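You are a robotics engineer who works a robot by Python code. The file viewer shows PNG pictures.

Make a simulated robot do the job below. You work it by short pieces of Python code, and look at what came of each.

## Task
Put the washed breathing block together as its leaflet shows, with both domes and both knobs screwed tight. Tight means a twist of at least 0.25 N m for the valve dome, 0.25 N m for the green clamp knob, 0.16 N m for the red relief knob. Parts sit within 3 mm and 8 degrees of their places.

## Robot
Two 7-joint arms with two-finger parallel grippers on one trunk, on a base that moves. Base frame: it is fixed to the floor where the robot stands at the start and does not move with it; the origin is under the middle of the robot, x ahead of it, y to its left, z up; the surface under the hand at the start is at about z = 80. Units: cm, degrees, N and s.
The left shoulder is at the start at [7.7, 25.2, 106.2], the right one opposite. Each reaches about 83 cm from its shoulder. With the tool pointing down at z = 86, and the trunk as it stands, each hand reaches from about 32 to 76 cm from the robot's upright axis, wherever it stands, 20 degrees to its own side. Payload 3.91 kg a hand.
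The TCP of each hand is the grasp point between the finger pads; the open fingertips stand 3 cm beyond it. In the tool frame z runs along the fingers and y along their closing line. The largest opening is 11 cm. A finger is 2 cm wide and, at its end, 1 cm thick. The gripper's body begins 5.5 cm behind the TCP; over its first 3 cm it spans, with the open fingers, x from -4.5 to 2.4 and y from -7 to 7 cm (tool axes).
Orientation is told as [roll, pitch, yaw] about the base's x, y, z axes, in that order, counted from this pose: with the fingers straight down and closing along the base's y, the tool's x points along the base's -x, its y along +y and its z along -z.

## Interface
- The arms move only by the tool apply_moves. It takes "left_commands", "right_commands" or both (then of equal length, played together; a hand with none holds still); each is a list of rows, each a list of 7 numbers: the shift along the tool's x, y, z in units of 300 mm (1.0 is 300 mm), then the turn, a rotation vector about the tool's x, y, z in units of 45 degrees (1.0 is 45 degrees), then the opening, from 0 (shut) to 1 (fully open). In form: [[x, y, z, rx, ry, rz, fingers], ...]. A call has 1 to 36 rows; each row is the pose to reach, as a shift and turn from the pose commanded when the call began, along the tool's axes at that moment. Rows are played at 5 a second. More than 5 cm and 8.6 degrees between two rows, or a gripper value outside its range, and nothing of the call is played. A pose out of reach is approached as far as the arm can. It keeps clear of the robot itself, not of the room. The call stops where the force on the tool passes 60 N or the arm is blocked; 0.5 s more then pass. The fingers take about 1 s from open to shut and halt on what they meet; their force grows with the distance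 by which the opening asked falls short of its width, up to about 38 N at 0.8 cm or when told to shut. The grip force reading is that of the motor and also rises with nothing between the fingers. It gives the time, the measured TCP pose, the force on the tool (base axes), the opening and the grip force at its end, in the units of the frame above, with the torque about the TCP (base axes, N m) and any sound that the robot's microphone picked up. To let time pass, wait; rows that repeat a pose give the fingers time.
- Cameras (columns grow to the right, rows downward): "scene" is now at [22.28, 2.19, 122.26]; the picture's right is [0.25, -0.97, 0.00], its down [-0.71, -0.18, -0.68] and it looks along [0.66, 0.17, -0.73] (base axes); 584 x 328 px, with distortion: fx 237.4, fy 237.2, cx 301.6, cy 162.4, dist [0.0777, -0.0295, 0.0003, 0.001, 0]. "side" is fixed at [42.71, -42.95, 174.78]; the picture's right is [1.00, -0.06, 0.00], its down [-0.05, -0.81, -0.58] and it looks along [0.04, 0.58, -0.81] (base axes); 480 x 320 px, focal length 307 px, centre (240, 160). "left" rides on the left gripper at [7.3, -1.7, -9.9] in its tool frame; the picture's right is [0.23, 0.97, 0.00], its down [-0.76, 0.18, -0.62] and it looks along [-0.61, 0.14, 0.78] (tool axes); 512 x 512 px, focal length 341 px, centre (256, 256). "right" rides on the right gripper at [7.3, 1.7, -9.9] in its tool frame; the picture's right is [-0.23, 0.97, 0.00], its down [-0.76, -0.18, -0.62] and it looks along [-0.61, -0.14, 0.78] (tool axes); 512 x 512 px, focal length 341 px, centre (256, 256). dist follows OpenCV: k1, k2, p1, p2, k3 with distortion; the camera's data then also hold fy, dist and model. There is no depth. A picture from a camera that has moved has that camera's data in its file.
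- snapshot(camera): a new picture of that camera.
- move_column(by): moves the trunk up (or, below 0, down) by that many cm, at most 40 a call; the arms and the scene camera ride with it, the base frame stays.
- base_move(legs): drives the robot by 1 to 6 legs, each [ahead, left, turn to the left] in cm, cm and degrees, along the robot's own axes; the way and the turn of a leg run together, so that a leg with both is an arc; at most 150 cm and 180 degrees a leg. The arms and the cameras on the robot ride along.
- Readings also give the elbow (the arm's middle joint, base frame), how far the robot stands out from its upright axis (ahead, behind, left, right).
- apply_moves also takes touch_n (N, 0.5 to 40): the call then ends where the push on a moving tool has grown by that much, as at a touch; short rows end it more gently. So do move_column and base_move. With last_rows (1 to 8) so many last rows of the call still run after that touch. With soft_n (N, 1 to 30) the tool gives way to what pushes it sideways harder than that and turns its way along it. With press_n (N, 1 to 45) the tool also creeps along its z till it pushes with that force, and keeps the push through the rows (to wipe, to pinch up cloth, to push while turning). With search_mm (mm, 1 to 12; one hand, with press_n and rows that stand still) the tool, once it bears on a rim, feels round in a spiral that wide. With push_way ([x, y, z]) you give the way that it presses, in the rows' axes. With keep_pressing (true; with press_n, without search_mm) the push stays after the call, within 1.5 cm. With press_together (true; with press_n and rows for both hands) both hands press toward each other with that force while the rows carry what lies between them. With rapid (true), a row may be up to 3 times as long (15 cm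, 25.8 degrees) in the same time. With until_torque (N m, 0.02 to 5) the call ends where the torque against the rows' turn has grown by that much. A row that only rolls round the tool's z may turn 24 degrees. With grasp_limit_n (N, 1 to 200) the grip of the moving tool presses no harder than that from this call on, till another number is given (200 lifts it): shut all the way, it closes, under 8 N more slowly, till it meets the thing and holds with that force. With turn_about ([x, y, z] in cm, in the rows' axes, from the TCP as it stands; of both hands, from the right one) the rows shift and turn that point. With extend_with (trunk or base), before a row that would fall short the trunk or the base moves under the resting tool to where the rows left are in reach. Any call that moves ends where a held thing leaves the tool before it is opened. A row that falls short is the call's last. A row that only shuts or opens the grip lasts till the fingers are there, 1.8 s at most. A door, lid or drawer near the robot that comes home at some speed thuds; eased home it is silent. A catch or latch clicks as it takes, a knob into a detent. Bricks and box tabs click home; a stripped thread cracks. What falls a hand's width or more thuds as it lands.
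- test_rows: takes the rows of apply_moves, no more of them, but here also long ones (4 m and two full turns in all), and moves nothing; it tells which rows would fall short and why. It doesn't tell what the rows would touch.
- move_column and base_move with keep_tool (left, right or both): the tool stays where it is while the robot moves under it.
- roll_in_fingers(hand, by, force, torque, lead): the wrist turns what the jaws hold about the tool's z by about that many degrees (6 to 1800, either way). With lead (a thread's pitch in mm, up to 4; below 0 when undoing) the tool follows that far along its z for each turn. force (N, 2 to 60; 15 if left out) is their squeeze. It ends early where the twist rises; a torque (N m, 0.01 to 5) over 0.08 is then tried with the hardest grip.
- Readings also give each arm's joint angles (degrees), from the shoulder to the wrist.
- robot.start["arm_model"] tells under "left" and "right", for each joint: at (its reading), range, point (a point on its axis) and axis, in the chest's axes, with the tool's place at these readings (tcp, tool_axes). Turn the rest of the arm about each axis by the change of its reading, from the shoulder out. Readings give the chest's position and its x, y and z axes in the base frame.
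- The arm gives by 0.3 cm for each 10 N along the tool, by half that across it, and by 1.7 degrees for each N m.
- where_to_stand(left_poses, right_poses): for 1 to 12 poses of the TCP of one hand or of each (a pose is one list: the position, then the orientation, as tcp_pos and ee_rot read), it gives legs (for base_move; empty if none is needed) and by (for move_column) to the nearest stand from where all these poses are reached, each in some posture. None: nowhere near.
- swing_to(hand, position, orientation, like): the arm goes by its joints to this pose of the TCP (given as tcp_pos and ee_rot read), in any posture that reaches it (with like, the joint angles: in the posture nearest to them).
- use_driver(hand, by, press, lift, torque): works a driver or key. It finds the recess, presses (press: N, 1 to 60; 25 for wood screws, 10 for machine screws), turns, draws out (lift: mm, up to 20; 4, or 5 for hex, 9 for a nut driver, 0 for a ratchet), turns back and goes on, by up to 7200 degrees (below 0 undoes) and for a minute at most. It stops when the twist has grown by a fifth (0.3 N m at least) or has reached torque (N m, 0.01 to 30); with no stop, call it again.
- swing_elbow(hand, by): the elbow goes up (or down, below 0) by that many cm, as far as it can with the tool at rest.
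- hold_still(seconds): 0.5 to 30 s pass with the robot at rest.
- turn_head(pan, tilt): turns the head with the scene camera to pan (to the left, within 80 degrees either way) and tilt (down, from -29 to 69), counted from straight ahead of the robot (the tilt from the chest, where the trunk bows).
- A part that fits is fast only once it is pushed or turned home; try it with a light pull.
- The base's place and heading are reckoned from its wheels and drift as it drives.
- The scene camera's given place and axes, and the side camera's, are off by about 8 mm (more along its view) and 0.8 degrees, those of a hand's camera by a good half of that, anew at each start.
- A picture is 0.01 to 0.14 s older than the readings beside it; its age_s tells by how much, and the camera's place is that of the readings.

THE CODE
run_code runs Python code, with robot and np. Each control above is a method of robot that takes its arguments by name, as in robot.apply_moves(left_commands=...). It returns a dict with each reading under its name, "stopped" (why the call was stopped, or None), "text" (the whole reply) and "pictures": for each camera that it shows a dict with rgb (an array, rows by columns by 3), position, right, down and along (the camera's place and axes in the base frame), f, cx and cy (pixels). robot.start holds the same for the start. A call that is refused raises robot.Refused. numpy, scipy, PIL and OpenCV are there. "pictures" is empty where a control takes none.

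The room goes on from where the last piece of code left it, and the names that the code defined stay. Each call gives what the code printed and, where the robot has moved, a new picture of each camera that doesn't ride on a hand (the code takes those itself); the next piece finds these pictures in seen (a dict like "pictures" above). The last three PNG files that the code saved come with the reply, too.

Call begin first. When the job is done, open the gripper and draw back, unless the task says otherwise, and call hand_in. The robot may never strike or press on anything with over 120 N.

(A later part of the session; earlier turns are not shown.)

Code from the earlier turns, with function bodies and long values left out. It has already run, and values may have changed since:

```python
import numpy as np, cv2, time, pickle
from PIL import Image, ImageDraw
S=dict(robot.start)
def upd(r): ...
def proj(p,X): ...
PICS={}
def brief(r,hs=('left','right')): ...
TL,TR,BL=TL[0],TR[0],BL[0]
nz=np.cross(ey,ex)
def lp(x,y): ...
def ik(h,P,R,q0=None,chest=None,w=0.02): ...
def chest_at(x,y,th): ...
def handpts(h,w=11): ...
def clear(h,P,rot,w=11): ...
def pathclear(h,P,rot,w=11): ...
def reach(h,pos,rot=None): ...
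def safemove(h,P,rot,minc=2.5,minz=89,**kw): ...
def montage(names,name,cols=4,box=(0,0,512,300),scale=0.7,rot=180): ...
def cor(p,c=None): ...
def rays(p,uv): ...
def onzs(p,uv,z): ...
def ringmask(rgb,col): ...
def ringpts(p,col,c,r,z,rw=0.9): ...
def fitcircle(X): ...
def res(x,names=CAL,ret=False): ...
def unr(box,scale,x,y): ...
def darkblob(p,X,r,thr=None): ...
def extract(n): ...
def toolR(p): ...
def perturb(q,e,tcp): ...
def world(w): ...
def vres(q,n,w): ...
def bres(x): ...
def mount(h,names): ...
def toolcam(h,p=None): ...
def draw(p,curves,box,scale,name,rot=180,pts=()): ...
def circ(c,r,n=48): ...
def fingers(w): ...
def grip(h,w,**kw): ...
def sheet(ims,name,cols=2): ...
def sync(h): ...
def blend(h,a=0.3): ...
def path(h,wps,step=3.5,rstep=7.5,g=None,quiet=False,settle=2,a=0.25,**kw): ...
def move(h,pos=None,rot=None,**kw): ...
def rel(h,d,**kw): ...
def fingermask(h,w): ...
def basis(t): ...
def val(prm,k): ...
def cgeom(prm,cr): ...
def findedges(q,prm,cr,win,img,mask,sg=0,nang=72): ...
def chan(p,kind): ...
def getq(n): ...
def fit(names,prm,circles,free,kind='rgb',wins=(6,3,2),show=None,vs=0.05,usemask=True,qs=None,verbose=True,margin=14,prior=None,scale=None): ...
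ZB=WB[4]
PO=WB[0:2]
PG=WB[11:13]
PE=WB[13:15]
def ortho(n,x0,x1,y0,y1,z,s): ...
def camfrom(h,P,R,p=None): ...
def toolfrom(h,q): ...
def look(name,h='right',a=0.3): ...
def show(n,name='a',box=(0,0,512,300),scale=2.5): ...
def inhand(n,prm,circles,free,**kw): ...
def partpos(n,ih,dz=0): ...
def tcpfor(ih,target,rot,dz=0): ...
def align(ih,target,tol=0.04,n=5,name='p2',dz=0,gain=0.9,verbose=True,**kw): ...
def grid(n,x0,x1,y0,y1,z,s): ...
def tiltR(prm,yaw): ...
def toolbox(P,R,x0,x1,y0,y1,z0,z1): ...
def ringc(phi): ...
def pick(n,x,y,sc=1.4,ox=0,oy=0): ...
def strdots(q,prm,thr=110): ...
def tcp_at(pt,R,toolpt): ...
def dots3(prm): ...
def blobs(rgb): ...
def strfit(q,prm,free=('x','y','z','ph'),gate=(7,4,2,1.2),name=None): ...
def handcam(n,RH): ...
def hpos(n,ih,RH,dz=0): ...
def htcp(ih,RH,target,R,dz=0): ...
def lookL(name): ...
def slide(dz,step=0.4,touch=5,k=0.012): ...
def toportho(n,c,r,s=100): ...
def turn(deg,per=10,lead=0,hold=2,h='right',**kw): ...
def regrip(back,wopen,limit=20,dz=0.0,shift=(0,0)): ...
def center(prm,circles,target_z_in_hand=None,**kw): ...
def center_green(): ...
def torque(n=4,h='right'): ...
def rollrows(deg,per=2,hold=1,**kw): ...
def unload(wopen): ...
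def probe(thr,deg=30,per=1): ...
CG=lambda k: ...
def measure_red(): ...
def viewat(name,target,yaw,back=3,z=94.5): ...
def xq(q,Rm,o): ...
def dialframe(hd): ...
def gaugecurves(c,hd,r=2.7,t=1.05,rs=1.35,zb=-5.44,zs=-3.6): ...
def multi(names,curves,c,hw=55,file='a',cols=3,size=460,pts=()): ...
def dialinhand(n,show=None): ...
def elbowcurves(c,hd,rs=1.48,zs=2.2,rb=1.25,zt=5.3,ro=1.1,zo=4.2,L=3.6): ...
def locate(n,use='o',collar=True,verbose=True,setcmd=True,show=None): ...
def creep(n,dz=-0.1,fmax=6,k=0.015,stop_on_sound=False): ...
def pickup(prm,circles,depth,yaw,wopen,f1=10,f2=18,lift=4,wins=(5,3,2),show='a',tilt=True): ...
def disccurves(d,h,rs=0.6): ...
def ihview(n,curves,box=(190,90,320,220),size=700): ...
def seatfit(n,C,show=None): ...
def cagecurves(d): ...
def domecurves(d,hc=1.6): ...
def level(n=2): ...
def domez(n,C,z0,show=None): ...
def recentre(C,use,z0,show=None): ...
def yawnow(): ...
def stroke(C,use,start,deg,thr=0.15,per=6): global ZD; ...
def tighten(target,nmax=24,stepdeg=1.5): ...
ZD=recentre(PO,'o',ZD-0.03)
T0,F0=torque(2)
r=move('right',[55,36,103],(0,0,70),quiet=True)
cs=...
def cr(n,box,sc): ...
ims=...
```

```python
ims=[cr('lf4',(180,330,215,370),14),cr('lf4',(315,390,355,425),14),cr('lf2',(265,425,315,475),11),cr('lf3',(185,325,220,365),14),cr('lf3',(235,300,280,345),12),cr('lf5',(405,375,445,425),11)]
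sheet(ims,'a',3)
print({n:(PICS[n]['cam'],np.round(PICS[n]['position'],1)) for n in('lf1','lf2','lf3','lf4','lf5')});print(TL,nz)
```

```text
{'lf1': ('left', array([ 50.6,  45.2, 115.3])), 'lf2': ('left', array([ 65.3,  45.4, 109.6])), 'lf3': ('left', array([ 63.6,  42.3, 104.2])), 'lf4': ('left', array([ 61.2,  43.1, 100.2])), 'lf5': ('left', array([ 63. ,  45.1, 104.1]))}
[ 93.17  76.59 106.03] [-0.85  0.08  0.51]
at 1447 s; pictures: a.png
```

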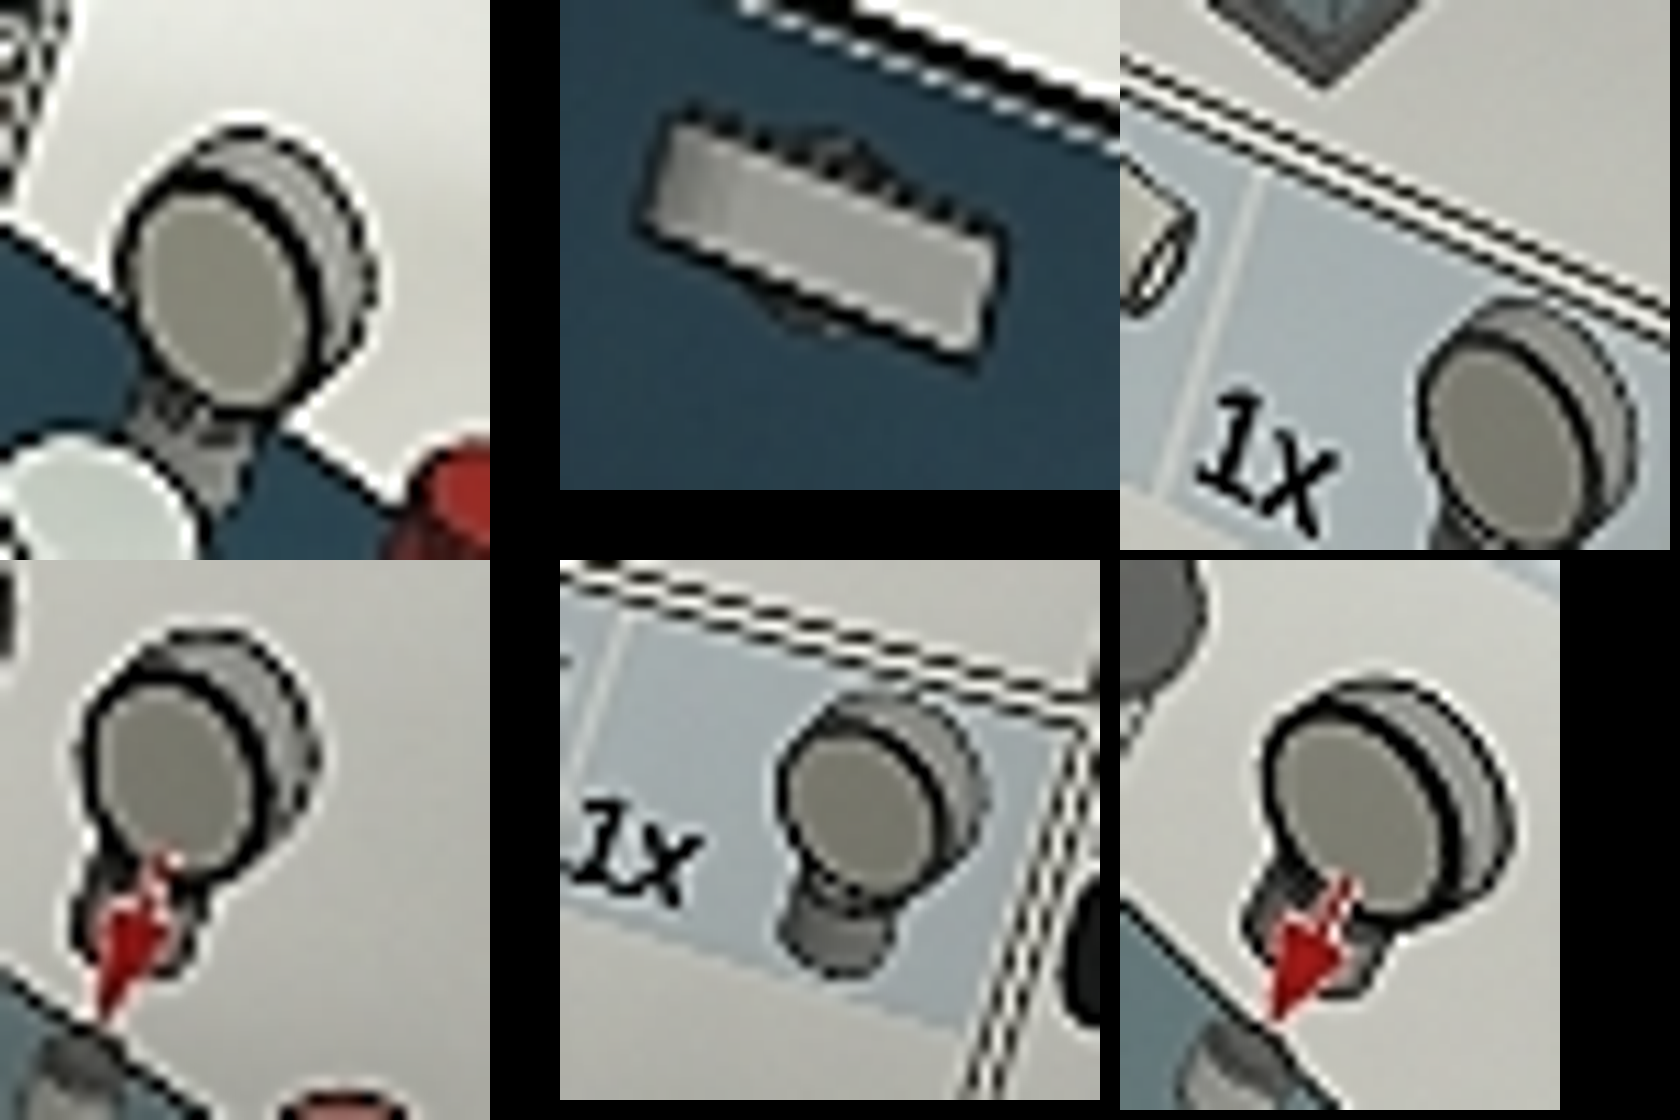

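```python
r=path('right',[([57,28,106],(0,0,20)),([58,12,106],(0,0,-20)),([54,-6,105],(0,0,-40))],g=1.0)
r=upd(robot.hold_still(seconds=3));brief(r,('left','right'))
lookL('L5');show('L5','c',box=(100,0,460,290),scale=2.5)
```

```text
t=1451.5 stopped=None
 right: pos=[54.2, -6.05, 105.16] rot=[0.1, 0.1, -40.0] F=[-0.8, 0.4, 0.6] T=[0.01, 0.0, -0.02] w=10.95 gf=0.0 q=[109.2, 120.4, -76.0, 118.8, -83.0, 98.7, -110.5]
 left_mean force: [0.02, 0.18, -0.15]
 right_mean force: [-0.42, -0.17, 0.23]
 right joints allow a turn about the tool's z of: [280.0, -60.0]
t=1454.5 stopped=None
 left: pos=[35.26, 66.67, 101.24] rot=[0.6, -61.9, -45.7] F=[0.3, -0.7, -0.1] T=[0.0, 0.02, 0.01] w=11.02 gf=0.1 q=[146.1, 56.0, -145.1, 128.3, -164.9, -10.4, -112.7]
 right: pos=[54.17, -6.03, 105.17] rot=[0.0, -0.1, -39.8] F=[1.2, 0.2, 0.5] T=[-0.02, 0.0, 0.0] w=10.95 gf=0.1 q=[109.2, 120.3, -76.0, 118.8, -83.0, 98.7, -110.4]
 left_mean force: [0.07, -0.04, -0.07]
 right_mean force: [0.07, 0.17, 0.03]
at 1455 s; pictures: scene, side, c.png
```

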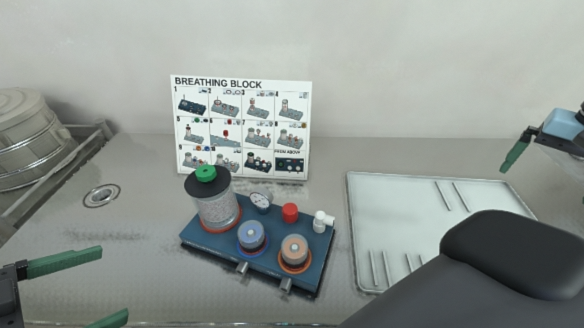

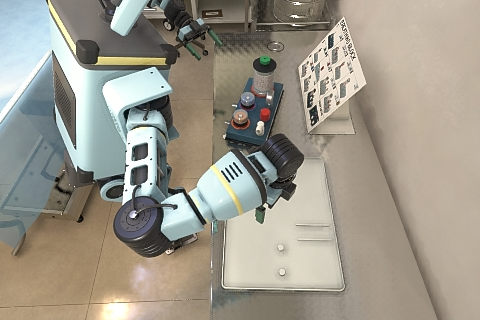

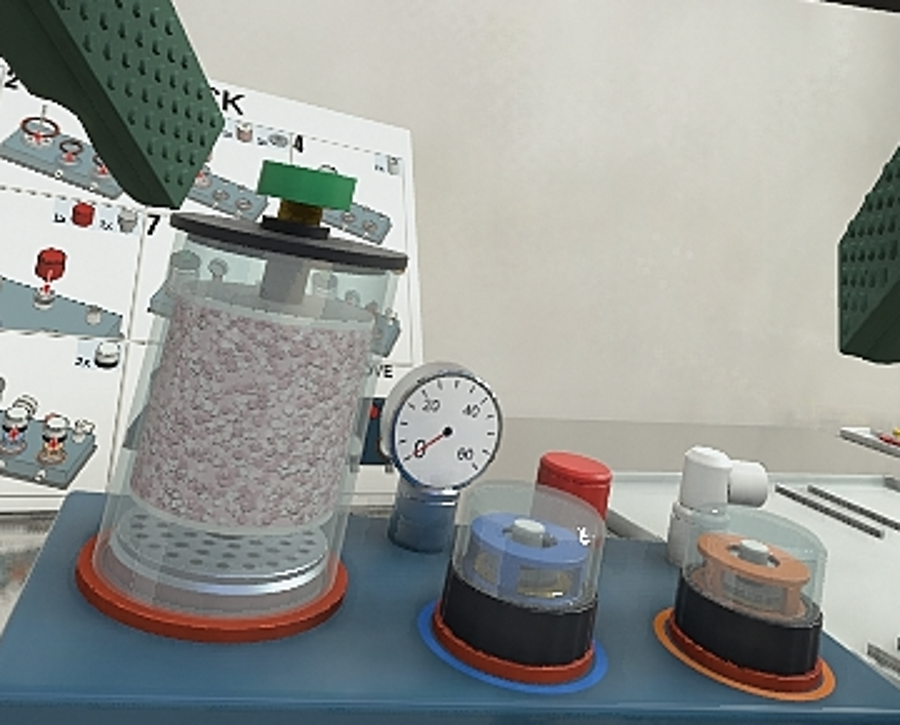

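Request:
hand_in()

```text
Handed in.
```

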